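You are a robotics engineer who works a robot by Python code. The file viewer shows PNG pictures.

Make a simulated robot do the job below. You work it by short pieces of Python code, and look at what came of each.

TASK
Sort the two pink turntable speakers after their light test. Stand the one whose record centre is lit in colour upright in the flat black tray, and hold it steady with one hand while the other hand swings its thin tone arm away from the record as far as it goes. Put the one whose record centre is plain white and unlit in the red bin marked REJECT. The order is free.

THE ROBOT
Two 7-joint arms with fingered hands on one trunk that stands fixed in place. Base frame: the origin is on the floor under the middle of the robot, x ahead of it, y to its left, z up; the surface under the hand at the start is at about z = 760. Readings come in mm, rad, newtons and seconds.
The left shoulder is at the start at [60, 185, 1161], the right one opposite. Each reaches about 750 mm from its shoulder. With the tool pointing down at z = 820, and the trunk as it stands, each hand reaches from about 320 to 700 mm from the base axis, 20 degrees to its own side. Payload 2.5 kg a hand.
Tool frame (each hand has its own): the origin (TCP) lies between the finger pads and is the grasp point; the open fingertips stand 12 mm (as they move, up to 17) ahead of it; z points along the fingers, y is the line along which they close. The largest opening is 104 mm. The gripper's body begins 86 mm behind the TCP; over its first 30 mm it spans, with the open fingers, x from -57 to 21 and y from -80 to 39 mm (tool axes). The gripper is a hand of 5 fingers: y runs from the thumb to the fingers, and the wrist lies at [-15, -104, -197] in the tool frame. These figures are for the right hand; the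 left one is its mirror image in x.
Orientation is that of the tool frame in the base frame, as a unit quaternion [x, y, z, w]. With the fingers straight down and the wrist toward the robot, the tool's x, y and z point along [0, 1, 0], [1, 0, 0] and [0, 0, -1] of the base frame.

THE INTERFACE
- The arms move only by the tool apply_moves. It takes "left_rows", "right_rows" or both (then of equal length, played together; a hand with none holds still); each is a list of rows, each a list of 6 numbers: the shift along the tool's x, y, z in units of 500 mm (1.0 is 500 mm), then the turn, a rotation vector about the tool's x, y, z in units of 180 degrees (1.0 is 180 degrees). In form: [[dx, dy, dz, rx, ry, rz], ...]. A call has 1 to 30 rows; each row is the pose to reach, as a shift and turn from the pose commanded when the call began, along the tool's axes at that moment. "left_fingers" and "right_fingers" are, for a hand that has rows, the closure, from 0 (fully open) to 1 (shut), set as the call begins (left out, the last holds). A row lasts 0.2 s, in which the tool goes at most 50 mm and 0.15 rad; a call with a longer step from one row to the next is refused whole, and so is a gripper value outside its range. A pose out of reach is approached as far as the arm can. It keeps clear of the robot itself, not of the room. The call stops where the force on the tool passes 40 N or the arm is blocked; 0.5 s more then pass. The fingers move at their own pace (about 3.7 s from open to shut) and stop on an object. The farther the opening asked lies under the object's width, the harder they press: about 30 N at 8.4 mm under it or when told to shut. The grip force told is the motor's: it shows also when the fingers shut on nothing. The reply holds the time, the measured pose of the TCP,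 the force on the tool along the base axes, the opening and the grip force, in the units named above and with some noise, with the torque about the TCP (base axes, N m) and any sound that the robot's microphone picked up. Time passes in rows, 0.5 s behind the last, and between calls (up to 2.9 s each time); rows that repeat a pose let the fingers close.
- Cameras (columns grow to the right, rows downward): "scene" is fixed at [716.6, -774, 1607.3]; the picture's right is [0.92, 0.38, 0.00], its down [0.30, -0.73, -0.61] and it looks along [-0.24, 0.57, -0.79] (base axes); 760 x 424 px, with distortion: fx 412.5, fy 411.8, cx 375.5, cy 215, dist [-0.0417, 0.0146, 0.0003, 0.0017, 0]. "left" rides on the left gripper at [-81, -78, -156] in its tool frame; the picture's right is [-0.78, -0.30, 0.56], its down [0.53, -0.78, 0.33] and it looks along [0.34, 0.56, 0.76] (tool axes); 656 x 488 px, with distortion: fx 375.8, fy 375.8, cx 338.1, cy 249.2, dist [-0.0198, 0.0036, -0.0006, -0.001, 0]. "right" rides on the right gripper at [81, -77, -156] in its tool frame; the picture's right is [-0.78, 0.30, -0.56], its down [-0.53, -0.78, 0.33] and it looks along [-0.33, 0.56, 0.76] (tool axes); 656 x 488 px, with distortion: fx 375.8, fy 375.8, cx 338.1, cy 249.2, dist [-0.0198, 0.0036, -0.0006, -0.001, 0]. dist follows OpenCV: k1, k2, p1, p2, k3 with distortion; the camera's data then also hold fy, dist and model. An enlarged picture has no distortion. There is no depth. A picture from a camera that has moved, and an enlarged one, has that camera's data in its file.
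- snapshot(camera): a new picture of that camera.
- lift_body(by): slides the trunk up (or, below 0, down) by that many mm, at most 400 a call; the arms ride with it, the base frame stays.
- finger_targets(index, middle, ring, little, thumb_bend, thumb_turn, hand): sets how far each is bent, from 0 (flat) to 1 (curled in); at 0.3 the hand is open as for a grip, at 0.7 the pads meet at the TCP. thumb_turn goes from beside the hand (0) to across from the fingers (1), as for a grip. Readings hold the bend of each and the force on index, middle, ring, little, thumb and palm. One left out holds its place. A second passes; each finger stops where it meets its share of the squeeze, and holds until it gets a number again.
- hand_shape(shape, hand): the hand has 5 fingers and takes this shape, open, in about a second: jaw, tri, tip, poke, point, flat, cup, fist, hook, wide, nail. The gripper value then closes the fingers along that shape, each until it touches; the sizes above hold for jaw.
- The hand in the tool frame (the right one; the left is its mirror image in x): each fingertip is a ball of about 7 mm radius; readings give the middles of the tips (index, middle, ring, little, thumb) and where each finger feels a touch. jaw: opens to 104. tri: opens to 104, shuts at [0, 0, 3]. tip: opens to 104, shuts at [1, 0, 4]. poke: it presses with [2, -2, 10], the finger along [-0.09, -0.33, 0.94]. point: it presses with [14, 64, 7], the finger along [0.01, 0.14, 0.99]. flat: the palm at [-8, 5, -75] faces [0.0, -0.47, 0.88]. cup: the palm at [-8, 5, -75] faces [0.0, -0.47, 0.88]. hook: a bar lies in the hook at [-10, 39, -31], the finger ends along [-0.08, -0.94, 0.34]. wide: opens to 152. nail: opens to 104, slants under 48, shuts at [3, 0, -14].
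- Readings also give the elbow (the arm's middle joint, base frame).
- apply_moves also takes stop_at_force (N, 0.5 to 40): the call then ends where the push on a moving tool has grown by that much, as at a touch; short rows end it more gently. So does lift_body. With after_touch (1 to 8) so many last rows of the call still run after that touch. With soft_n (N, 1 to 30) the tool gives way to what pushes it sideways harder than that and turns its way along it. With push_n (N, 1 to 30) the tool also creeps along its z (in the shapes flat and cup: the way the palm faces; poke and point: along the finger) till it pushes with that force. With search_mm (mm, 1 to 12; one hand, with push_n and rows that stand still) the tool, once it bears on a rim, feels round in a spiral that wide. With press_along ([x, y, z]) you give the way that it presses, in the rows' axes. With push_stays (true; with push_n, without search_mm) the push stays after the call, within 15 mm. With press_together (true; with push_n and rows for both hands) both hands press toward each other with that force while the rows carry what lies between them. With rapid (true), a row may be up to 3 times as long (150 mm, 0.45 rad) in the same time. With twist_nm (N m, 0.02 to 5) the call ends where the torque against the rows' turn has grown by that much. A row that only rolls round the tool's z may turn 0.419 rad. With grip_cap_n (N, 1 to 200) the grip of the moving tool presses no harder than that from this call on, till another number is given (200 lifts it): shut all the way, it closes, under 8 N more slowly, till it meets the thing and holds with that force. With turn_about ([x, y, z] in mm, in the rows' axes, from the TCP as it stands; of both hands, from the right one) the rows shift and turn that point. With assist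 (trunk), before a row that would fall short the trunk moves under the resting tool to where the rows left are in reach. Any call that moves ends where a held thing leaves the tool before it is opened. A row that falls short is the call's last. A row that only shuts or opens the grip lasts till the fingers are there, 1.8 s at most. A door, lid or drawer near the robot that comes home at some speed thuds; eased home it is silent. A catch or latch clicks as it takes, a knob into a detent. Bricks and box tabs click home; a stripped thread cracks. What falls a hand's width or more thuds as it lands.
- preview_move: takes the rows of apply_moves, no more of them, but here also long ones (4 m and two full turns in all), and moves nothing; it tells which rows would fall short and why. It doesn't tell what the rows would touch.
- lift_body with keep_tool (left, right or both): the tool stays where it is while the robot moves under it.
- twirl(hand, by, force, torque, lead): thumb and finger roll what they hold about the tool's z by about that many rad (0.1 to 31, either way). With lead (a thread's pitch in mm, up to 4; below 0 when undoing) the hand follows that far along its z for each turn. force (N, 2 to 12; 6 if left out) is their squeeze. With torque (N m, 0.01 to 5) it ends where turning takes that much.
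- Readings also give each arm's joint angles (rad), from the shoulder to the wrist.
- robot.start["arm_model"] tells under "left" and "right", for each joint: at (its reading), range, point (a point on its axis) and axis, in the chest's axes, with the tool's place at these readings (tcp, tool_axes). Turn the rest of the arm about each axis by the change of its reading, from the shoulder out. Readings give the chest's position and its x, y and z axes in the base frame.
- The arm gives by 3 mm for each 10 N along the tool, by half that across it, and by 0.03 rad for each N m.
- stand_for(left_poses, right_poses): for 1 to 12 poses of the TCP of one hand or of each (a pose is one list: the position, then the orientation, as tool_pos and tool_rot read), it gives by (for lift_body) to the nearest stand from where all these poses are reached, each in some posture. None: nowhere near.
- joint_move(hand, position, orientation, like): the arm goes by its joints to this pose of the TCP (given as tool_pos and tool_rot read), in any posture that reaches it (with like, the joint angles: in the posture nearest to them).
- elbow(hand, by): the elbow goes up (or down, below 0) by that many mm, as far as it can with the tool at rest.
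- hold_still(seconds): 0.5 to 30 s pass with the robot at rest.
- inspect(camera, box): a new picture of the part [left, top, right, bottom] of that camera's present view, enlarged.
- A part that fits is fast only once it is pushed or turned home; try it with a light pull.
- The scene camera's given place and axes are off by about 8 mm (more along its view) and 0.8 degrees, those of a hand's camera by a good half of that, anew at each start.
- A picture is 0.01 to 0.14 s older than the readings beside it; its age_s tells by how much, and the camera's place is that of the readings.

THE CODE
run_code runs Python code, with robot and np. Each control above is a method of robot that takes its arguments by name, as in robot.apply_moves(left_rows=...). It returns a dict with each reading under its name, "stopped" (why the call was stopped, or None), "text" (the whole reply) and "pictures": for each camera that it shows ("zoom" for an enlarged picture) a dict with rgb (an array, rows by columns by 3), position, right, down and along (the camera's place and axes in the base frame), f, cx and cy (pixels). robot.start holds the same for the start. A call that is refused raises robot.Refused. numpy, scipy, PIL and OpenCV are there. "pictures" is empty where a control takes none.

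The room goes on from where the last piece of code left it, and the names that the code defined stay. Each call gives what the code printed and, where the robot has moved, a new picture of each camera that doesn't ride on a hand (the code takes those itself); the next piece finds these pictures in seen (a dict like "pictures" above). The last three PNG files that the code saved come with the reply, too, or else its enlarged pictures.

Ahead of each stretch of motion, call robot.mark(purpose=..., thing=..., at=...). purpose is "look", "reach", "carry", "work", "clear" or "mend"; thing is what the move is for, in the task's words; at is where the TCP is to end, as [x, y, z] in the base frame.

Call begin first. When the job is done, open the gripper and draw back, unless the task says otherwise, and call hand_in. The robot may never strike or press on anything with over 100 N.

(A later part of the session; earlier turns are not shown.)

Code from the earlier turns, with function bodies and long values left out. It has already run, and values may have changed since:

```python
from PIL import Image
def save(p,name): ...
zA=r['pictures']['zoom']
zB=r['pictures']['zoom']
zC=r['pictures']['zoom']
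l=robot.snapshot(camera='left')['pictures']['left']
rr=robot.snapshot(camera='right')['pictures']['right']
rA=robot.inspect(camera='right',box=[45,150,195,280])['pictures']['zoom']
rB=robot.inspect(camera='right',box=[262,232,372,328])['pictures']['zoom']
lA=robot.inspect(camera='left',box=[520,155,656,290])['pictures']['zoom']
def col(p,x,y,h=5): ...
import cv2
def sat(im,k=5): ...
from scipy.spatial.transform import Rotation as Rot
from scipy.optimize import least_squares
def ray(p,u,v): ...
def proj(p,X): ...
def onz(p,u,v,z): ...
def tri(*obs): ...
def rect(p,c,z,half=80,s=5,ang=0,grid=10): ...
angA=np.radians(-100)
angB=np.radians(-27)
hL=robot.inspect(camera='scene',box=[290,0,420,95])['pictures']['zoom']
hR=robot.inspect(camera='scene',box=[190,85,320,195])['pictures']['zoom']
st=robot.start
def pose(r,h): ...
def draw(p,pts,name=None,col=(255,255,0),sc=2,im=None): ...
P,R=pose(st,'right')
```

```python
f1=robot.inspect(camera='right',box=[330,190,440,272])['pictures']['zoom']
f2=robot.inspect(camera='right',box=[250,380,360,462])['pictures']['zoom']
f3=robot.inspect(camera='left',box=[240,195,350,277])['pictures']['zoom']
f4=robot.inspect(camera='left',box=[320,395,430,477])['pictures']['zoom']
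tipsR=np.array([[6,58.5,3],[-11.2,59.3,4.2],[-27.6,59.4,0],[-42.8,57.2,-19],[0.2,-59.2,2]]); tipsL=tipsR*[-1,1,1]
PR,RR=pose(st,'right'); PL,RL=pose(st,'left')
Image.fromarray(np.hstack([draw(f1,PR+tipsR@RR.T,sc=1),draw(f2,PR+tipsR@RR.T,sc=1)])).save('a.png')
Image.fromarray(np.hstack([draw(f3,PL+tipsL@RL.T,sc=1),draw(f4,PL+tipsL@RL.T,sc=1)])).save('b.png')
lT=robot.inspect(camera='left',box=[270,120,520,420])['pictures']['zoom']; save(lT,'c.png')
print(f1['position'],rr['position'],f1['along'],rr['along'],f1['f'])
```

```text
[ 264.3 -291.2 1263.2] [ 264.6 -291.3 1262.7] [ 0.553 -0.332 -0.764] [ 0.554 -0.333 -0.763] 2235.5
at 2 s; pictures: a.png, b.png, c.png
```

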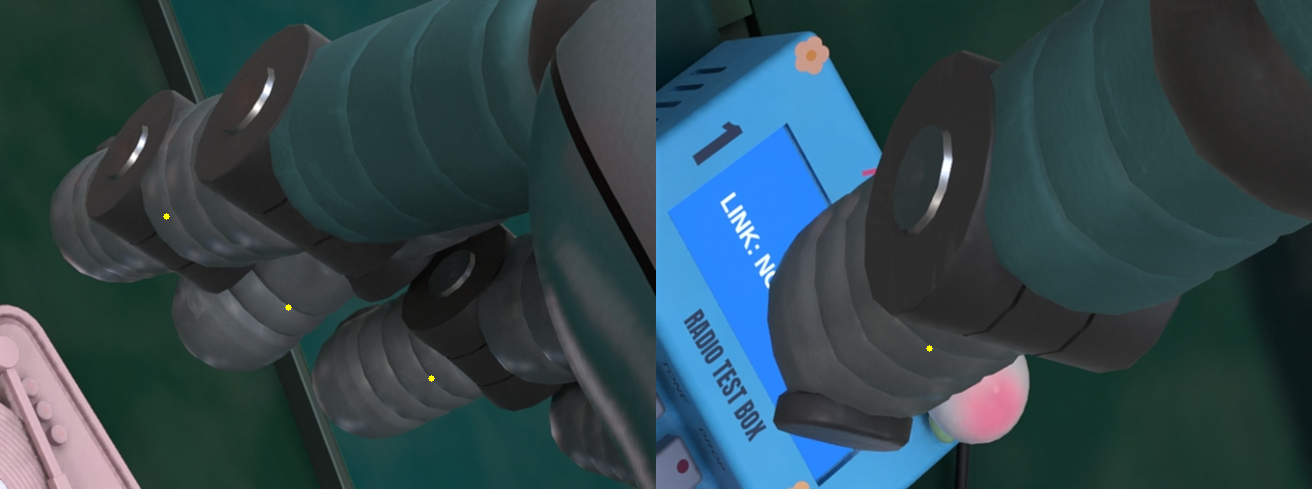

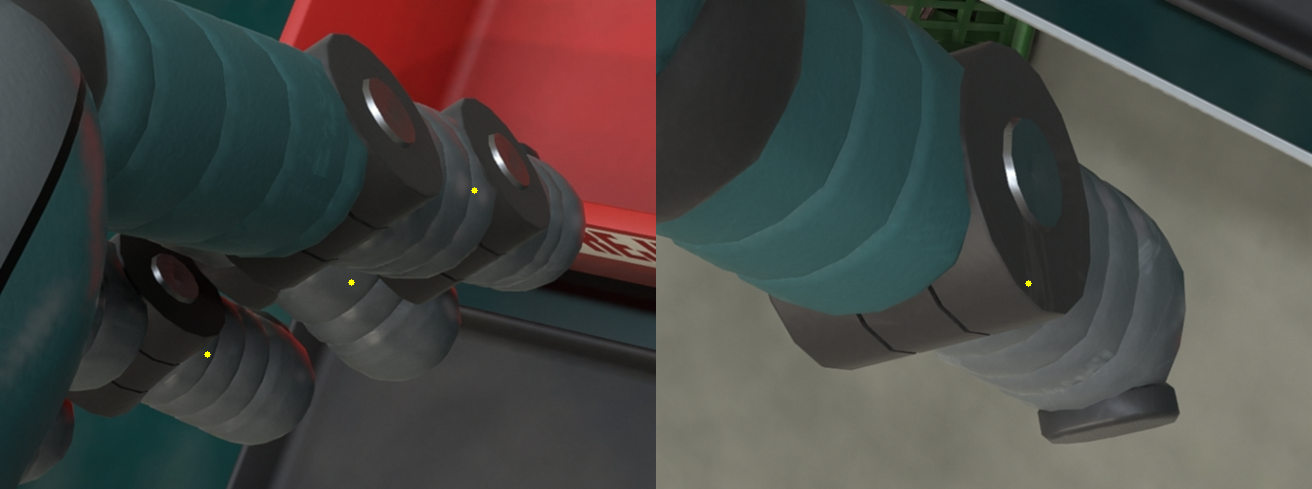

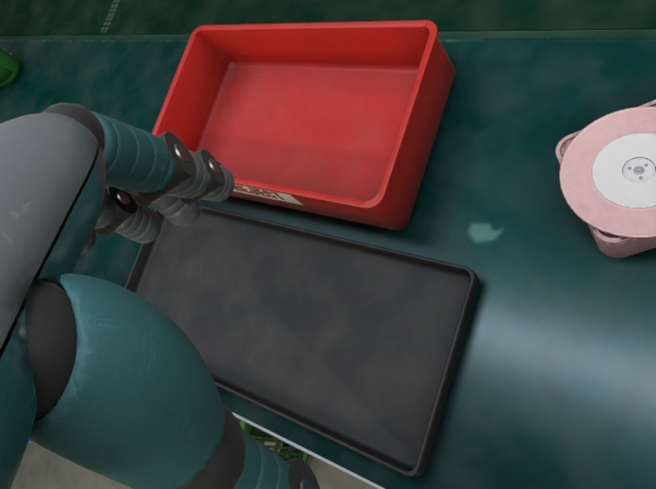

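```python
def corr(p,e):
    q=dict(p); M=np.array([p['right'],p['down'],p['along']],float).T
    U,_,Vt=np.linalg.svd(M); M=U@Vt
    q['position']=np.array(p['position'])+M@e[:3]
    M2=M@Rot.from_rotvec(np.radians(e[3:6])).as_matrix()
    q['right'],q['down'],q['along']=M2.T; return q
def pj(p,X):
    c=(np.asarray(X)-p['position'])@np.array([p['right'],p['down'],p['along']]).T
    return c[...,:2]/c[...,2:3]
def nrm(p,u,v):
    o,d=ray(p,u,v); c=np.linalg.solve(np.array([p['right'],p['down'],p['along']]).T,d); return c[:2]/c[2]
# speaker features in its own frame (u,v,w above the bottom)
feat={'sp':[0,0,45],'pv':[46,34,51],'pw':[55,-21,40],'b1':[55,22,39],'b2':[55,14,39],'b3':[55,6,39],'tl':[48,45,50],'hd':[31,-14,50]}
obs=[]
def add(cam,p,key,u,v,sig=0.0008): obs.append((cam,p,key,nrm(p,u,v),sig))
for cam,p,S,d in [('s',zA,'A',dict(sp=(389,167),pv=(397,266),pw=(276,238),b1=(361,285),b2=(346,277),b3=(331,269))),
 ('r',rA,'A',dict(sp=(286,188),pv=(489,219),pw=(377,363),b1=(482,275),b2=(464,290),b3=(446,305))),
 ('l',lA,'A',dict(sp=(317,251),pv=(434,82),pw=(581,244),b1=(495,117),b2=(509,138),b3=(524,160))),
 ('s',zB,'B',dict(sp=(345,161.5),pv=(468,189),pw=(379,295),b1=(461.5,234),b2=(447.5,244),b3=(433,255))),
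 ('r',rB,'B',dict(sp=(346,252),pv=(394,87),pw=(489.5,235),b2=(431,137),b3=(443,158)))]:
    for k,(u,v) in d.items(): add(cam,p,('S',S,k),u,v,0.0008 if cam=='s' else 0.0015)
for cam,p,h,i,u,v in [('r',f1,'R',0,115,217),('r',f1,'R',1,235,308),('r',f1,'R',2,376,374),('r',f2,'R',4,210,318),
 ('l',f3,'L',0,520,225),('l',f3,'L',1,395,316),('l',f3,'L',2,252,382),('l',f4,'L',4,431,312),
 ('s',hL,'L',0,524,361),('s',hL,'L',4,319,303),('s',hR,'R',4,319,261),('s',hR,'R',2,509,372),('s',hR,'R',3,479,366)]:
    add(cam,p,('T',h,i),u,v,0.0015 if cam=='s' else 0.004)
for cam,p,h,i,u,v in [('l',f3,'L',0,392,112),('l',f3,'L',1,512,160),('l',f4,'L',2,380,172),('r',f1,'R',0,247,100),('r',f1,'R',1,125,152),('r',f2,'R',2,262,180),
 ('s',hL,'L',0,490.5,296),('s',hL,'L',1,508,341),('s',hL,'L',2,318,276)]:
    add(cam,p,('C',h,i),u,v,0.001 if cam=='s' else 0.002)
W0={'patch':[490,-100,760],'bin2':[647,-158,828],'bin3':[837,32,828],'bin1':[535,-42,828],'t1':[360,37,775],'t2':[470,-78,775]}
for cam,p,k,u,v in [('s',zC,'patch',210,275),('l',lT,'patch',484,232),('r',rr,'patch',41,148),('s',zC,'bin2',359,328),('l',lT,'bin2',435,22),('r',rr,'bin2',165,79),('s',zC,'bin3',637,232),('l',lT,'bin3',197,27),('s',zC,'bin1',272,191),('l',lT,'bin1',377,207),('s',zC,'t1',124,124),('l',lT,'t1',417,474),('s',zC,'t2',186,239),('l',lT,'t2',476,271)]:
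    add(cam,p,('W',k),u,v,0.003)
fk=list(feat); wk=list(W0)
tipdir=np.array([[0,.14,.99],[0,-.3,.95],[0,-.1,.99],[0,.2,.97],[0,-.1,.99]])
def Rz(a): return Rot.from_euler('z',a,degrees=True).as_matrix()
def unpack(x):
    d={'s':x[0:6],'l':x[6:12],'r':x[12:18],'A':x[18:22],'B':x[22:26],'dl':x[26],'caps':x[27:36].reshape(3,3)}
    d['f']={k:x[36+3*i:39+3*i] for i,k in enumerate(fk)}; n=36+3*len(fk)
    d['w']={k:x[n+3*i:n+3+3*i] for i,k in enumerate(wk)}; return d
x0=np.r_[np.zeros(18),466,-200,760,-101,535,-488,750,-29,0,[15,50,-35,15,55,-12,10,-58,-15],np.ravel([feat[k] for k in fk]),np.ravel([W0[k] for k in wk])].astype(float)
def res(x,dlsig=5):
    d=unpack(x); out=[]
    for cam,p,key,n,sig in obs:
        if key[0]=='S': X=d[key[1]][:3]+Rz(d[key[1]][3])@d['f'][key[2]]
        elif key[0]=='W': X=d['w'][key[1]]
        else:
            t=tipsR[key[2]]+d['dl']*tipdir[key[2]] if key[0]=='T' else d['caps'][key[2]]
            X=PR+RR@t if key[1]=='R' else PL+RL@(t*[-1,1,1])
        out+=list((pj(corr(p,d[cam]),X)-n)/sig)
    out+=list(d['s']/[5,5,9,.5,.5,.5])+list(d['l']/[3,3,4,.3,.3,.3])+list(d['r']/[3,3,4,.3,.3,.3])+[d['dl']/dlsig]
    out+=list((d['f']['sp']-feat['sp'])/0.01)+[(d['f']['b1'][0]-d['f']['pw'][0])/0.05]
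    for k in fk: out+=list((d['f'][k]-feat[k])/20)
    out+=[(d['w']['patch'][2]-760)/5,(d['w']['bin1'][2]-d['w']['bin2'][2]),(d['w']['bin3'][2]-d['w']['bin2'][2]),d['w']['t1'][2]-d['w']['t2'][2]]
    return np.array(out)
for dls in (0.01,5):
    sol=least_squares(res,x0,args=(dls,),loss='soft_l1'); D=unpack(sol.x); print(dls,sol.cost); 
    for k,v in D.items(): print(' ',k,v)
```

```text
0.01 8.710476083435708
  s [-1.23  -6.534 -2.468 -0.207 -0.009  0.059]
  l [-5.477 -2.233 -2.638  0.285  0.264 -0.159]
  r [ 5.354 -0.061 -3.682 -0.062 -0.157 -0.242]
  A [ 466.419 -201.315  765.536 -101.2  ]
  B [ 533.299 -489.289  756.226  -29.967]
  dl 8.258040468620825e-05
  caps [[ 16.505  43.731 -36.322]
 [ 14.565  52.506 -12.46 ]
 [ 10.78  -53.153 -20.19 ]]
  f {'sp': array([-0., -0., 45.]), 'pv': array([45.003, 34.531, 49.76 ]), 'pw': array([ 55.383, -21.545,  38.935]), 'b1': array([55.383, 22.768, 38.492]), 'b2': array([55.375, 15.015, 38.692]), 'b3': array([55.396,  7.214, 38.544]), 'tl': array([48., 45., 50.]), 'hd': array([ 31., -14.,  50.])}
  w {'patch': array([500.472, -98.573, 763.261]), 'bin2': array([ 646.807, -158.541,  833.696]), 'bin3': array([835.532,  28.99 , 833.75 ]), 'bin1': array([532.512, -46.189, 833.659]), 't1': array([361.263,  28.705, 781.838]), 't2': array([469.74 , -79.675, 781.756])}
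5 7.650891909911057
  s [-0.717 -4.834 -0.566 -0.201 -0.052  0.078]
  l [-4.027 -1.38  -1.005  0.252  0.265 -0.167]
  r [ 3.84   0.864 -2.035 -0.075 -0.14  -0.257]
  A [ 466.177 -201.377  762.924 -101.186]
  B [ 533.124 -489.438  753.678  -29.964]
  dl 2.5855982390311563
  caps [[ 16.46   43.68  -33.724]
 [ 14.521  52.439  -9.849]
 [ 10.725 -53.37  -17.561]]
  f {'sp': array([-0., -0., 45.]), 'pv': array([45.018, 34.543, 49.76 ]), 'pw': array([ 55.402, -21.558,  38.967]), 'b1': array([55.402, 22.774, 38.499]), 'b2': array([55.394, 15.015, 38.704]), 'b3': array([55.415,  7.211, 38.561]), 'tl': array([48., 45., 50.]), 'hd': array([ 31., -14.,  50.])}
  w {'patch': array([499.973, -98.778, 761.301]), 'bin2': array([ 646.699, -158.532,  830.945]), 'bin3': array([835.345,  29.125, 830.993]), 'bin1': array([532.308, -46.134, 830.909]), 't1': array([360.875,  28.753, 779.133]), 't2': array([469.457, -79.672, 779.052])}
at 2 s; pictures: none, as the robot has not moved
```

```python
E={'scene':D['s'].copy(),'left':D['l'].copy(),'right':D['r'].copy()}
# own frame: origin on the spindle axis at the body's top
SA=np.array([466.2,-201.4,799.0,-101.2]); SB=np.array([533.1,-489.4,789.7,-30.0])
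def rrect(u0,u1,v0,v1,r,z):
    pts=[]
    for cu,cv,a0 in [(u1-r,v1-r,0),(u0+r,v1-r,90),(u0+r,v0+r,180),(u1-r,v0+r,270)]:
        for a in np.radians(np.linspace(a0,a0+90,8)): pts.append([cu+r*np.cos(a),cv+r*np.sin(a),z])
    return np.array(pts+[pts[0]])
def circ(cu,cv,r,z): a=np.linspace(0,2*np.pi,60); return np.c_[cu+r*np.cos(a),cv+r*np.sin(a),np.full(60,z)]
PV=np.array([45,34.5])
def model(arm=-100,H=38,zr=8.5):
    d=np.array([np.cos(np.radians(arm)),np.sin(np.radians(arm))])
    return [rrect(-38,71.5,-37.5,47,12,0),rrect(-38,71.5,-37.5,47,12,-H),circ(0,0,46,zr),circ(0,0,26.3,zr),circ(*PV,4.5,13.8),circ(55.4,-21.5,4,3),np.array([[*(PV-11*d),12.5],[*(PV+49*d),12.5]])]
def overlay(p,cam,S,lines=None,sc=2):
    q=corr(p,E[cam]); im=cv2.resize(np.ascontiguousarray(p['rgb']),None,fx=sc,fy=sc,interpolation=cv2.INTER_CUBIC)
    for L in (lines or model()):
        X=(S[:3]+L@Rz(S[3]).T) if not isinstance(S,tuple) else S[0]+L@S[1].T
        uv=((proj(q,X)+.5)*sc).astype(np.int32); cv2.polylines(im,[uv],False,(255,255,0),1,cv2.LINE_AA)
    return im
Image.fromarray(np.hstack([overlay(zA,'scene',SA)[:,400:1100],overlay(zB,'scene',SB)[:,400:1100]])).save('a.png')
Image.fromarray(np.hstack([overlay(rA,'right',SA)[:,150:1150],overlay(rB,'right',SB)[:,200:1100]])).save('b.png')
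Image.fromarray(overlay(lA,'left',SA)).save('c.png')
```

```text
at 2 s; pictures: a.png, b.png, c.png
```

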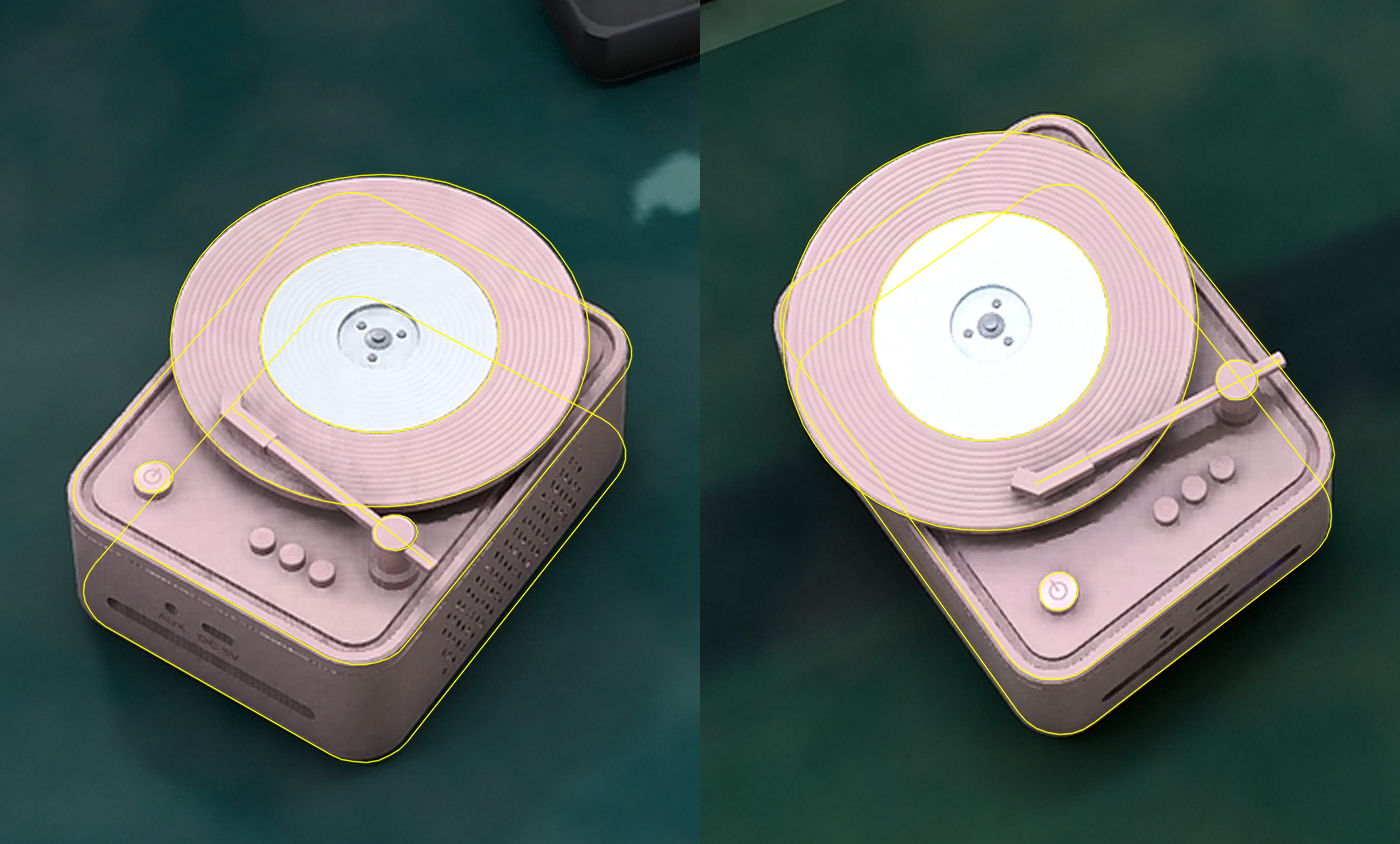

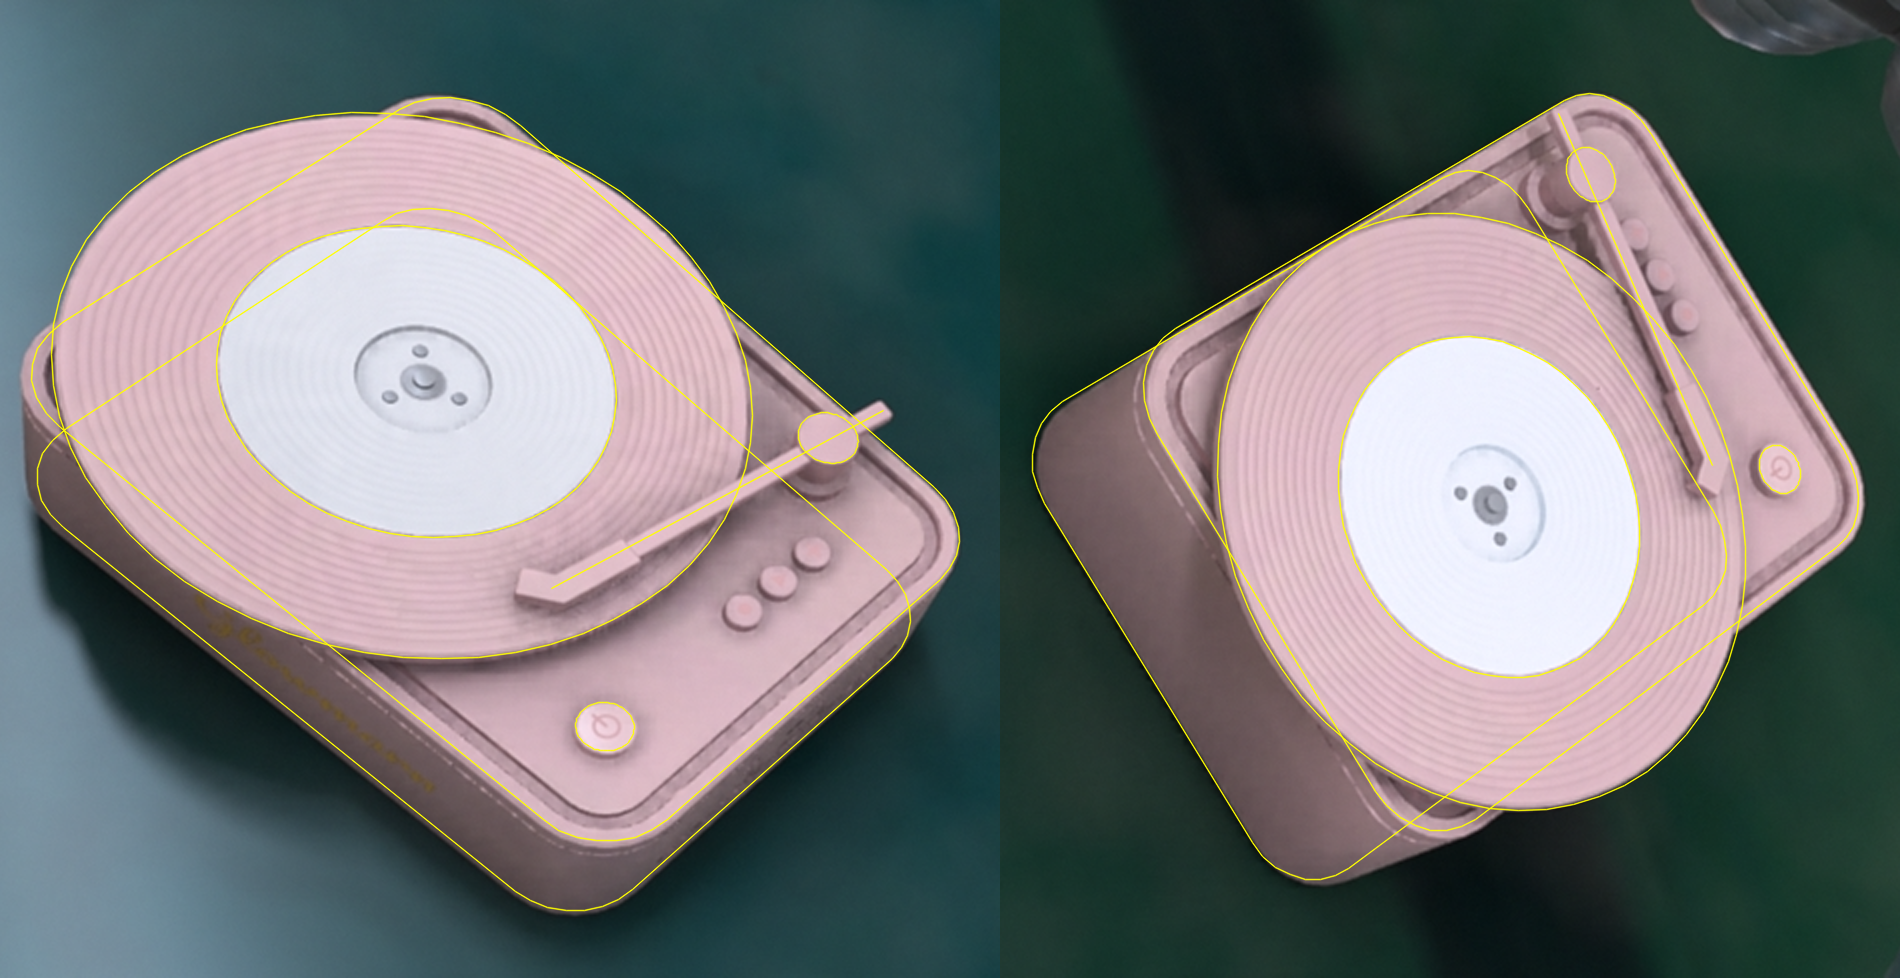

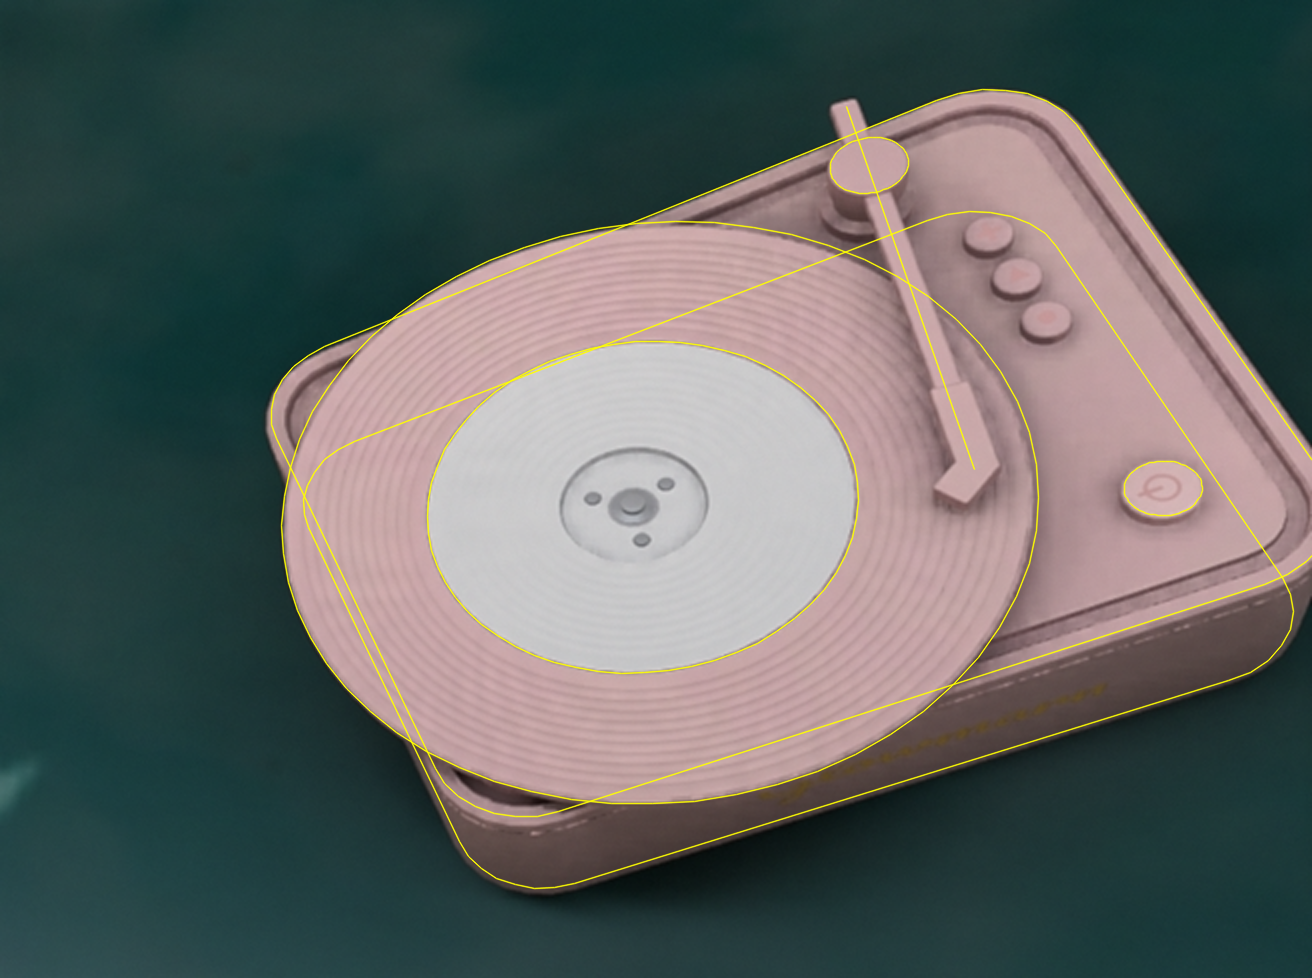

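```python
def model(arm=-100,H=38.5,zr=8.5):
    d=np.array([np.cos(np.radians(arm)),np.sin(np.radians(arm))])
    return [rrect(-38.5,71,-38.5,46.3,12,0),rrect(-38.5,71,-38.5,46.3,12,-H),circ(0,0,45.7,zr),circ(0,0,26.3,zr),circ(*PV,4.5,13.8),circ(55.4,-21.5,4,3),np.array([[*(PV-11*d),12.5],[*(PV+49*d),12.5]])]
AM=st['arm_model']
CH0=np.array(st['chest position']); CA0=np.array(st['chest axes']).T
def rodr(a,t):
    K=np.array([[0,-a[2],a[1]],[a[2],0,-a[0]],[-a[1],a[0],0]]); return np.eye(3)+np.sin(t)*K+(1-np.cos(t))*K@K
AMn={h:{k:np.array(v,float) for k,v in AM[h].items()} for h in AM}
def fk(h,q,dz=0,pts=False):
    m=AMn[h]; R=np.eye(3); t=np.zeros(3); J=[];Ax=[]
    for i in range(7):
        a=m['axis'][i]/np.linalg.norm(m['axis'][i]); p=m['point'][i]
        J.append(R@p+t);Ax.append(R@a)
        Ri=rodr(a,q[i]-m['at'][i]); t=R@(p-Ri@p)+t; R=R@Ri
    c=CH0+[0,0,dz]
    P=c+CA0@(R@m['tcp']+t); Rt=CA0@R@m['tool_axes'].T
    if pts: return P,Rt,c+np.array(J)@CA0.T,np.array(Ax)@CA0.T
    return P,Rt
def ik(h,P,R,q0,dz=0,it=60,marg=0.03):
    q=np.array(q0,float); lo,hi=AMn[h]['range'].T; lo=lo+marg;hi=hi-marg; q=np.clip(q,lo,hi)
    for _ in range(it):
        p,r,J,A=fk(h,q,dz,True)
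        e=np.r_[(P-p)/200,Rot.from_matrix(R@r.T).as_rotvec()]
        if np.linalg.norm(e)<1e-3: break
        Jm=np.vstack([np.cross(A,p-J).T/200,A.T]); w=np.ones(7)
        for _ in range(3):
            Jw=Jm*w; dq=Jw.T@np.linalg.solve(Jw@Jw.T+1e-3*np.eye(6),e)
            bad=((q<=lo+1e-6)&(dq<0))|((q>=hi-1e-6)&(dq>0))
            if not bad.any(): break
            w[bad]=0
        n=np.abs(dq).max(); 
        if n>0.3: dq*=0.3/n
        q=np.clip(q+dq,lo,hi)
    return q,np.linalg.norm(e)
for h in AM: print(fk(h,st[h+'_joint angles'],0,True)[:3])
# finger joints of the left hand, on planes x=const
q=corr(hL,E['scene'])
for n,u,v,x in [('iMCP',933,403,-10),('iPIP',992,582,-8),('iDIP',1026,676,-7),('itip',1048,722,-6),('mMCP',985,358,11),('mPIP',1097,535,11),('mDIP',1102,644,11),('mtip',1078,698,11),('tCMC',708,275,0),('tMCP',680,440,0),('tIP',654,545,0),('ttip',638,606,0)]:
    o,d=ray(q,u/2,v/2); o=RL.T@(o-PL); d=RL.T@d; print(n,o+d*(x-o[0])/d[0])
def toolR(yaw_y,tilt=0,roll=0):
    # y axis heading yaw_y; tilt about y (+: z leans to +x), roll about x
    y=Rz(yaw_y)@[1,0,0]; z=np.array([0,0,-1.]); x=np.cross(y,z)
    return np.array([x,y,z]).T@Rot.from_euler('X',roll,degrees=True).as_matrix()@Rot.from_euler('Y',tilt,degrees=True).as_matrix()
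def W(S,p): return S[:3]+Rz(S[3])@np.array(p,float)
rng=np.random.default_rng(0)
def sols(h,P,R,dz,n=12):
    lo,hi=AMn[h]['range'].T; out=[]
    for i in range(n):
        q0=st[h+'_joint angles'] if i==0 else rng.uniform(lo,hi)
        q,e=ik(h,P,R,q0,dz)
        if e<2e-3: out.append((i,q,fk(h,q,dz,True)[2][3]))
    return out
for dz in (0,-100,-180):
  for tilt in (0,15,25,35):
    s_=sols('right',W(SB,[17,4,-15]),toolR(SB[3]-90,tilt),dz,4)
    print('B',dz,tilt,[(i,q.round(2),el.round()) for i,q,el in s_[:1]])
```

```text
(array([ 377.351,  -30.886, 1085.991]), array([[-0.002,  1.   ,  0.002],
       [ 1.   ,  0.002, -0.001],
       [-0.001,  0.002, -1.   ]]), array([[  59.4  ,  125.4  , 1161.477],
       [  59.399,  185.6  , 1161.491],
       [ 120.628,  206.669, 1210.187],
       [ 269.232,  236.458, 1324.777],
       [ 281.341,  153.476, 1319.134],
       [ 272.595,  -15.836, 1283.025],
       [ 305.771,  -15.804, 1239.131]]))
(array([ 338.699, -370.045, 1107.579]), array([[-0.,  1.,  0.],
       [ 1.,  0., -0.],
       [-0.,  0., -1.]]), array([[  59.401, -124.201, 1161.503],
       [  59.401, -184.401, 1161.488],
       [  72.807, -259.14 , 1133.578],
       [ 115.948, -437.629, 1084.233],
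       [ 159.609, -433.038, 1155.882],
       [ 234.237, -384.97 , 1304.795],
       [ 267.351, -384.974, 1260.953]]))
iMCP [-10.     28.401 -75.665]
iPIP [ -8.     43.148 -31.341]
iDIP [-7.    52.213 -6.935]
itip [-6.    58.041  5.357]
mMCP [ 11.     33.039 -76.99 ]
mPIP [ 11.     63.067 -37.887]
mDIP [11.    65.534 -8.439]
mtip [11.    59.646  8.582]
tCMC [  0.    -33.747 -89.059]
tMCP [  0.    -43.887 -44.669]
tIP [  0.    -53.171 -13.755]
ttip [  0.    -59.089   5.139]
B 0 0 []
B 0 15 []
B 0 25 []
B 0 35 [(0, array([ 0.81,  0.26,  0.21,  0.53, -0.84, -1.09,  2.27]), array([ 262., -259.,  997.]))]
B -100 0 []
B -100 15 []
B -100 25 [(0, array([ 0.94,  0.42, -0.13,  0.76, -0.38, -1.53,  1.99]), array([ 270., -293.,  931.]))]
B -100 35 [(0, array([ 0.76,  0.35,  0.05,  1.  , -0.57, -1.45,  2.03]), array([ 248., -278.,  892.]))]
B -180 0 []
B -180 15 [(0, array([ 1.32,  0.47, -0.46,  0.45, -0.12, -1.66,  1.85]), array([ 301., -299.,  939.]))]
B -180 25 [(0, array([ 1.05,  0.53, -0.3 ,  0.89, -0.22, -1.73,  1.92]), array([ 274., -315.,  881.]))]
B -180 35 [(0, array([ 0.86,  0.48, -0.12,  1.13, -0.39, -1.68,  1.97]), array([ 255., -307.,  841.]))]
at 2 s; pictures: none, as the robot has not moved
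```

```python
q=corr(hR,E['scene'])
for n,u,v,x in [('mMCP',893,385,-9),('mPIP',1020,587,-20),('mDIP',1057,692,-19),('rMCP',812,443,-29),('rPIP',938,625,-38),('rDIP',992,716,-36),('rtip',1018,745,-27.6),('lMCP',722,487,-48),('lPIP',820,632,-54),('lDIP',886,700,-51),('ltip',958,733,-43)]:
    o,d=ray(q,u/2,v/2); o=RR.T@(o-PR); d=RR.T@d; print(n,o+d*(x-o[0])/d[0])
qC=corr(zC,E['scene']); qT=corr(lT,E['left'])
c45=Rz(45)@[450,-400,0]
Image.fromarray(np.hstack([rect(qC,c45,831,half=200,s=2,ang=np.pi/4,grid=20),rect(qT,c45,831,half=200,s=2,ang=np.pi/4,grid=20)])).save('a.png')
Image.fromarray(np.hstack([rect(qC,c45,764,half=200,s=2,ang=np.pi/4,grid=20),rect(qT,c45,764,half=200,s=2,ang=np.pi/4,grid=20)])).save('b.png')
Image.fromarray(np.hstack([rect(qC,c45,778,half=200,s=2,ang=np.pi/4,grid=20),rect(qT,c45,778,half=200,s=2,ang=np.pi/4,grid=20)])).save('c.png')
```

```text
mMCP [ -9.     34.566 -76.98 ]
mPIP [-20.     63.607 -40.238]
mDIP [-19.     66.095  -8.104]
rMCP [-29.     27.448 -75.516]
rPIP [-38.     54.995 -42.54 ]
rDIP [-36.     61.194 -15.418]
rtip [-27.6    59.108   3.281]
lMCP [-48.     18.893 -76.873]
lPIP [-54.     38.282 -49.088]
lDIP [-51.     47.454 -29.649]
ltip [-43.     56.962 -15.356]
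at 2 s; pictures: a.png, b.png, c.png
```

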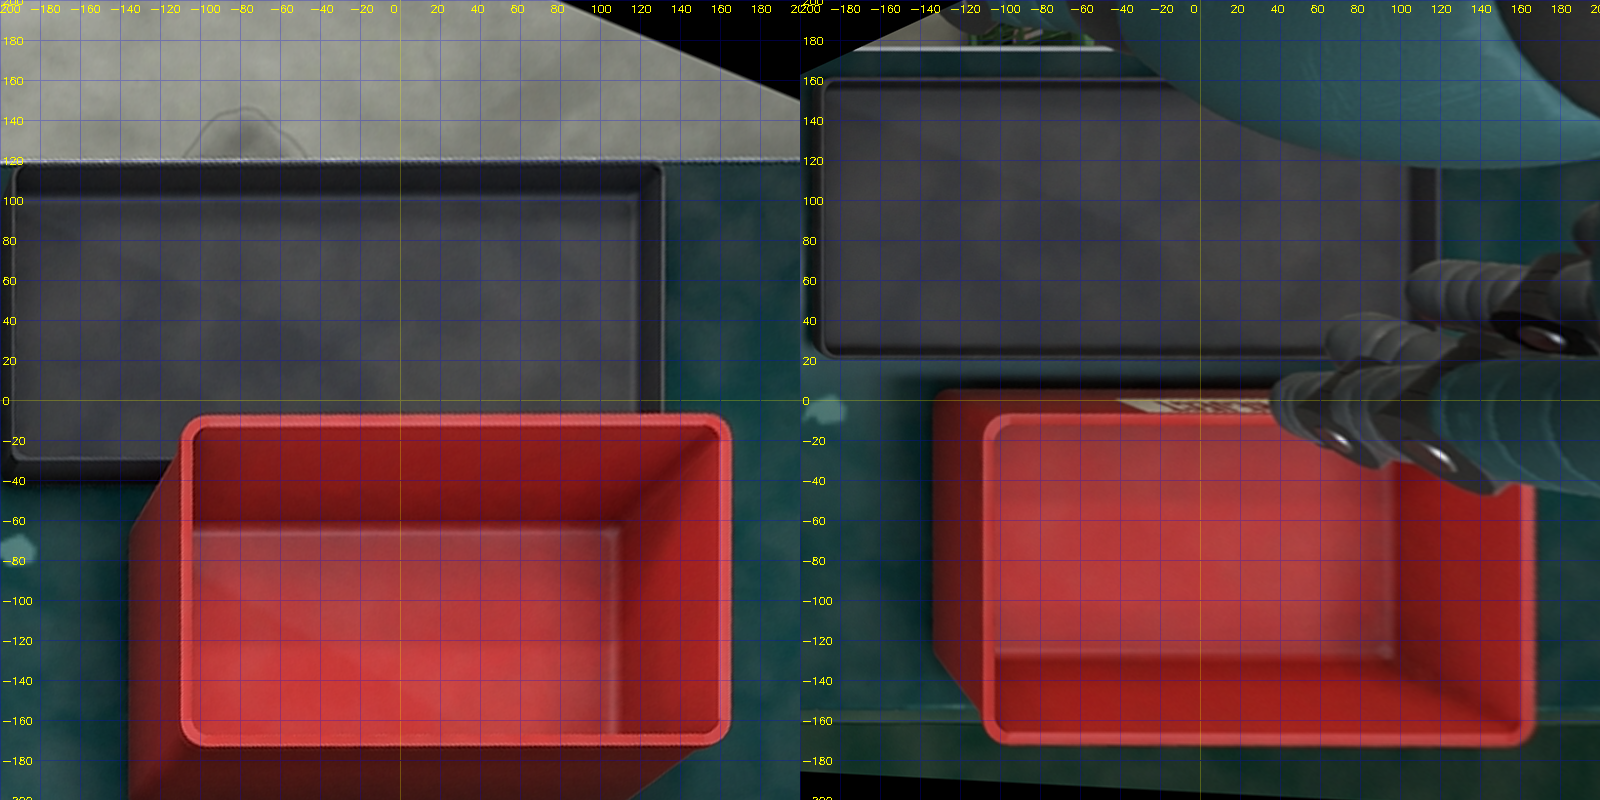

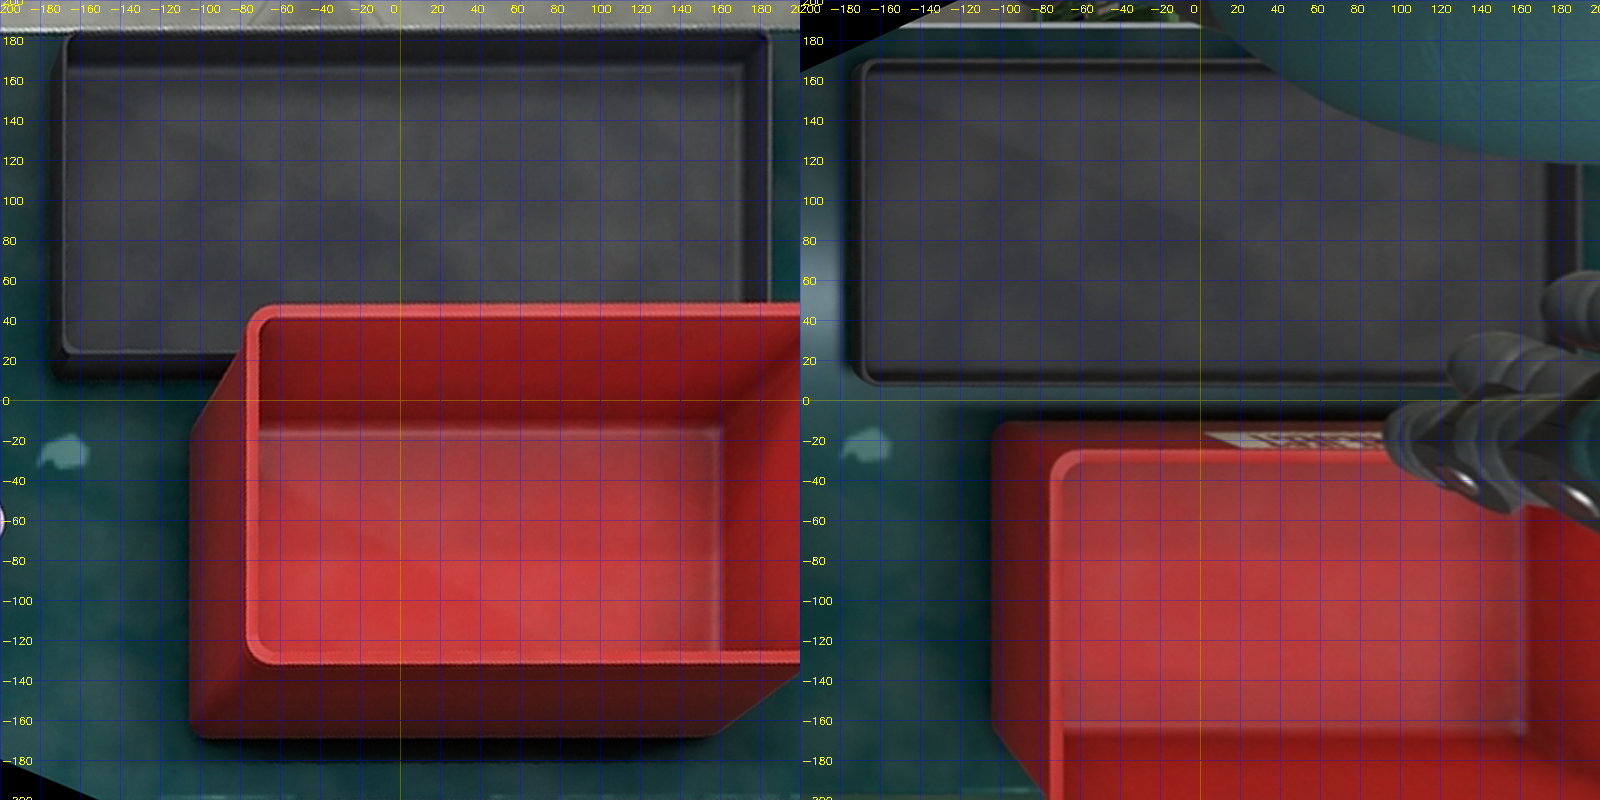

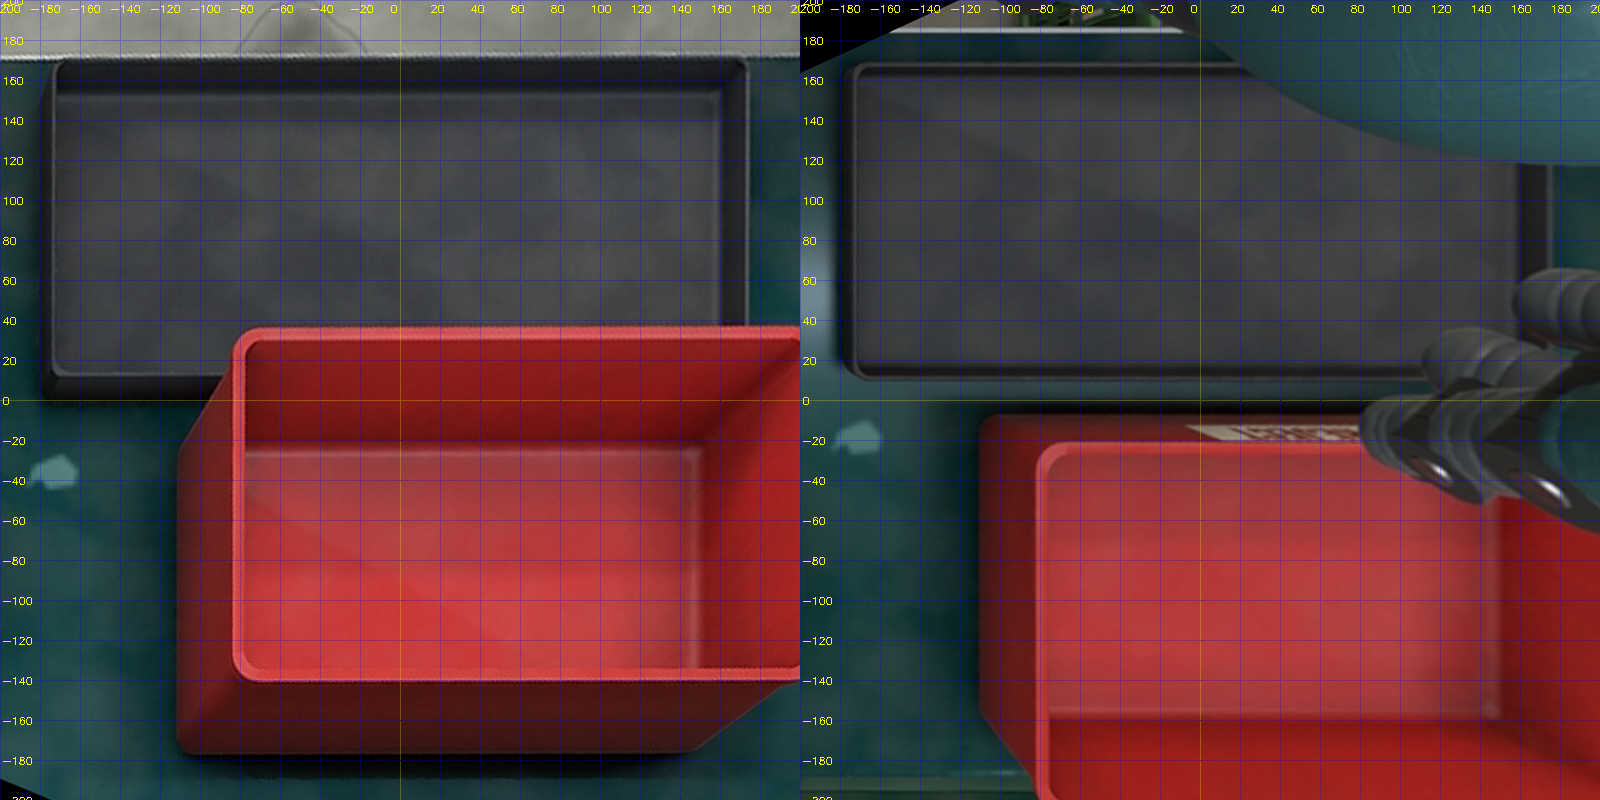

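```python
def ST(s,t,z): return np.array([(s+t)/2**.5,(s-t)/2**.5,z])
def toST(X): X=np.asarray(X); return np.stack([(X[...,0]+X[...,1])/2**.5,(X[...,0]-X[...,1])/2**.5,X[...,2]],-1)
FING={'index':([[12,28,-78],[8,43.5,-34],[6.5,52.3,-9.8],[6,58.5,3]],[10,8.5,7.8,7]),
'middle':([[-9,33.5,-79],[-11,63.3,-41],[-11,65.7,-11],[-11,59.3,4.2]],[10,9,8,7.2]),
'ring':([[-29,27.5,-78],[-29,55,-45],[-28,61,-18],[-27.6,59.3,0]],[10,9,8,7]),
'little':([[-48,19,-79],[-46,38.3,-52],[-44,47.5,-32.5],[-43,57,-19]],[9,8,7,6.5]),
'thumb':([[0,-34,-92],[0,-44,-47],[0,-53.3,-17],[0,-59.2,2]],[14,11,9.3,8])}
def fpts(n,ang,h):
    P,r=FING[n]; P=np.array(P,float); sg=-1 if n=='thumb' else 1
    P=P[0]+(P-P[0])@Rot.from_euler('x',sg*ang,degrees=True).as_matrix().T
    t=np.linspace(0,3,46); Q=np.stack([np.interp(t,range(4),P[:,i]) for i in range(3)],1)
    if h=='left': Q=Q*[-1,1,1]
    return Q,np.interp(t,range(4),r),t
def ext(d2,z,z0,z1):
    dz=np.abs(z-(z0+z1)/2)-(z1-z0)/2; return np.minimum(np.maximum(d2,dz),0)+np.hypot(np.maximum(d2,0),np.maximum(dz,0))
def segd(X,a,b):
    a=np.array(a,float);b=np.array(b,float); t=np.clip((X-a)@(b-a)/((b-a)@(b-a)),0,1); return np.linalg.norm(X-a-t[:,None]*(b-a),axis=1)
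def sdf(X,arm=-100):
    q=np.abs(X[:,:2]-[16.25,3.9])-[54.75-12,42.4-12]
    d2=np.linalg.norm(np.maximum(q,0),axis=1)+np.minimum(q.max(1),0)-12
    d=np.array([np.cos(np.radians(arm)),np.sin(np.radians(arm))])
    return {'body':ext(d2,X[:,2],-38.5,0),'rec':ext(np.linalg.norm(X[:,:2],axis=1)-45.7,X[:,2],6,8.5),'arm':segd(X,[*(PV-10.5*d),11.3],[*(PV+50*d),11.3])-1.7}
def grasp_eval(h,p,R,op=-8):
    for n in FING:
        Q,r,t=fpts(n,op,h); clr=min(min((v-r).min() for v in sdf(p+Q@R.T+[0,0,up]).values()) for up in range(0,50,3))
        for a in np.arange(op,30,.1):
            Q,r,t=fpts(n,a,h); X=p+Q@R.T; d={k:v-r for k,v in sdf(X).items()}
            k=min(d,key=lambda k:d[k].min())
            if d[k].min()<0: break
        i=d[k].argmin(); g=np.array([(sdf(X[i:i+1]+e*.01)[k]-sdf(X[i:i+1])[k])[0]/.01 for e in np.eye(3)])
        print(f' {n:7s} openclr {clr:.1f} ang {a:.1f} hits {k} seg {t[i]:.1f} at {X[i].round(0)} n {g.round(2)} tip {X[-1].round(0)}',{kk:round(float(v.min()),1) for kk,v in d.items()})
print('A left'); grasp_eval('left',np.array([40,2,-11.]),toolR(90,-20,-6))
print('A left'); grasp_eval('left',np.array([38,-3,-11.]),toolR(90,-18,-4))
print('B right'); grasp_eval('right',np.array([34,4,-11.]),toolR(-90,25,0))
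print('B right'); grasp_eval('right',np.array([36,2,-10.]),toolR(-90,25,3))
print(toolR(90,-20,-6))
```

```text
A left
 index   openclr 5.7 ang -2.2 hits arm seg 1.7 at [41. 52. 13.] n [-0.64  0.75  0.16] tip [46. 63. -4.] {'body': 3.6, 'rec': 11.4, 'arm': -0.0}
 middle  openclr 19.1 ang 5.9 hits body seg 3.0 at [ 32.  53. -15.] n [0. 1. 0.] tip [ 32.  53. -15.] {'body': -0.1, 'rec': 9.0, 'arm': 17.3}
 ring    openclr 12.4 ang 5.4 hits rec seg 1.5 at [ 4. 54. 11.] n [0.07 0.95 0.3 ] tip [ 15.  55. -17.] {'body': 1.5, 'rec': -0.1, 'arm': 32.0}
 little  openclr 3.9 ang -3.7 hits rec seg 1.9 at [-14.  50.  13.] n [-0.22  0.79  0.58] tip [-8. 62.  1.] {'body': 4.4, 'rec': -0.1, 'arm': 49.9}
 thumb   openclr 9.6 ang 3.2 hits rec seg 1.5 at [ 30. -46.  13.] n [ 0.49 -0.77  0.4 ] tip [ 41. -51. -20.] {'body': 0.2, 'rec': -0.0, 'arm': 20.3}
A left
 index   openclr 2.9 ang -4.6 hits arm seg 1.7 at [39. 50. 12.] n [-0.82  0.57  0.1 ] tip [44. 62. -5.] {'body': 1.9, 'rec': 9.1, 'arm': -0.0}
 middle  openclr 14.2 ang 2.3 hits body seg 3.0 at [ 29.  53. -15.] n [0. 1. 0.] tip [ 29.  53. -15.] {'body': -0.1, 'rec': 7.7, 'arm': 18.7}
 ring    openclr 8.4 ang 0.7 hits rec seg 1.6 at [ 2. 54. 11.] n [0.04 0.94 0.33] tip [ 12.  56. -16.] {'body': 2.1, 'rec': -0.0, 'arm': 34.0}
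 little  openclr 1.1 ang -6.8 hits rec seg 2.0 at [-15.  48.  13.] n [-0.21  0.66  0.72] tip [-10.  60.   3.] {'body': 4.5, 'rec': -0.1, 'arm': 51.5}
 thumb   openclr 13.7 ang 7.1 hits body seg 1.9 at [ 33. -48.   2.] n [ 0.   -0.97  0.25] tip [ 39. -50. -18.] {'body': -0.1, 'rec': 0.0, 'arm': 20.6}
B right
 index   openclr 6.8 ang 0.9 hits rec seg 1.5 at [ 31. -43.  12.] n [ 0.52 -0.71  0.48] tip [ 41. -53. -12.] {'body': 0.4, 'rec': -0.0, 'arm': 17.7}
 middle  openclr 14.2 ang 6.6 hits body seg 3.0 at [ 27. -46. -22.] n [ 0. -1.  0.] tip [ 27. -46. -22.] {'body': -0.1, 'rec': 1.4, 'arm': 35.2}
 ring    openclr 5.8 ang -1.0 hits rec seg 1.3 at [ -7. -54.  10.] n [-0.13 -0.98  0.17] tip [  9. -57. -22.] {'body': 8.9, 'rec': -0.0, 'arm': 47.8}
 little  openclr -1.4 ang -8.0 hits rec seg 1.5 at [-26. -44.  11.] n [-0.46 -0.78  0.43] tip [-15. -61.  -7.] {'body': 4.0, 'rec': -1.4, 'arm': 59.2}
 thumb   openclr 11.5 ang 2.0 hits body seg 2.1 at [28. 55.  3.] n [0.   0.96 0.29] tip [ 35.  60. -14.] {'body': -0.1, 'rec': 2.0, 'arm': 12.2}
B right
 index   openclr 9.1 ang 3.0 hits body seg 1.8 at [ 36. -46.   3.] n [ 0.   -0.94  0.34] tip [ 43. -52. -14.] {'body': -0.1, 'rec': 1.2, 'arm': 18.4}
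 middle  openclr 16.9 ang 7.5 hits body seg 3.0 at [ 29. -46. -23.] n [ 0. -1.  0.] tip [ 29. -46. -23.] {'body': -0.1, 'rec': 3.9, 'arm': 36.3}
 ring    openclr 7.8 ang 2.0 hits rec seg 1.2 at [ -6. -54.  10.] n [-0.12 -0.98  0.16] tip [ 11. -54. -26.] {'body': 8.3, 'rec': -0.0, 'arm': 46.6}
 little  openclr -0.3 ang -8.0 hits rec seg 1.5 at [-25. -47.  11.] n [-0.45 -0.85  0.29] tip [-13. -63.  -9.] {'body': 5.3, 'rec': -0.3, 'arm': 59.1}
 thumb   openclr 11.7 ang 1.2 hits body seg 2.3 at [31. 55.  3.] n [0.   0.93 0.36] tip [37. 59. -9.] {'body': -0.1, 'rec': 2.6, 'arm': 8.9}
[[-0.94   0.     0.342]
 [ 0.036  0.995  0.098]
 [-0.34   0.105 -0.935]]
at 2 s; pictures: none, as the robot has not moved
```

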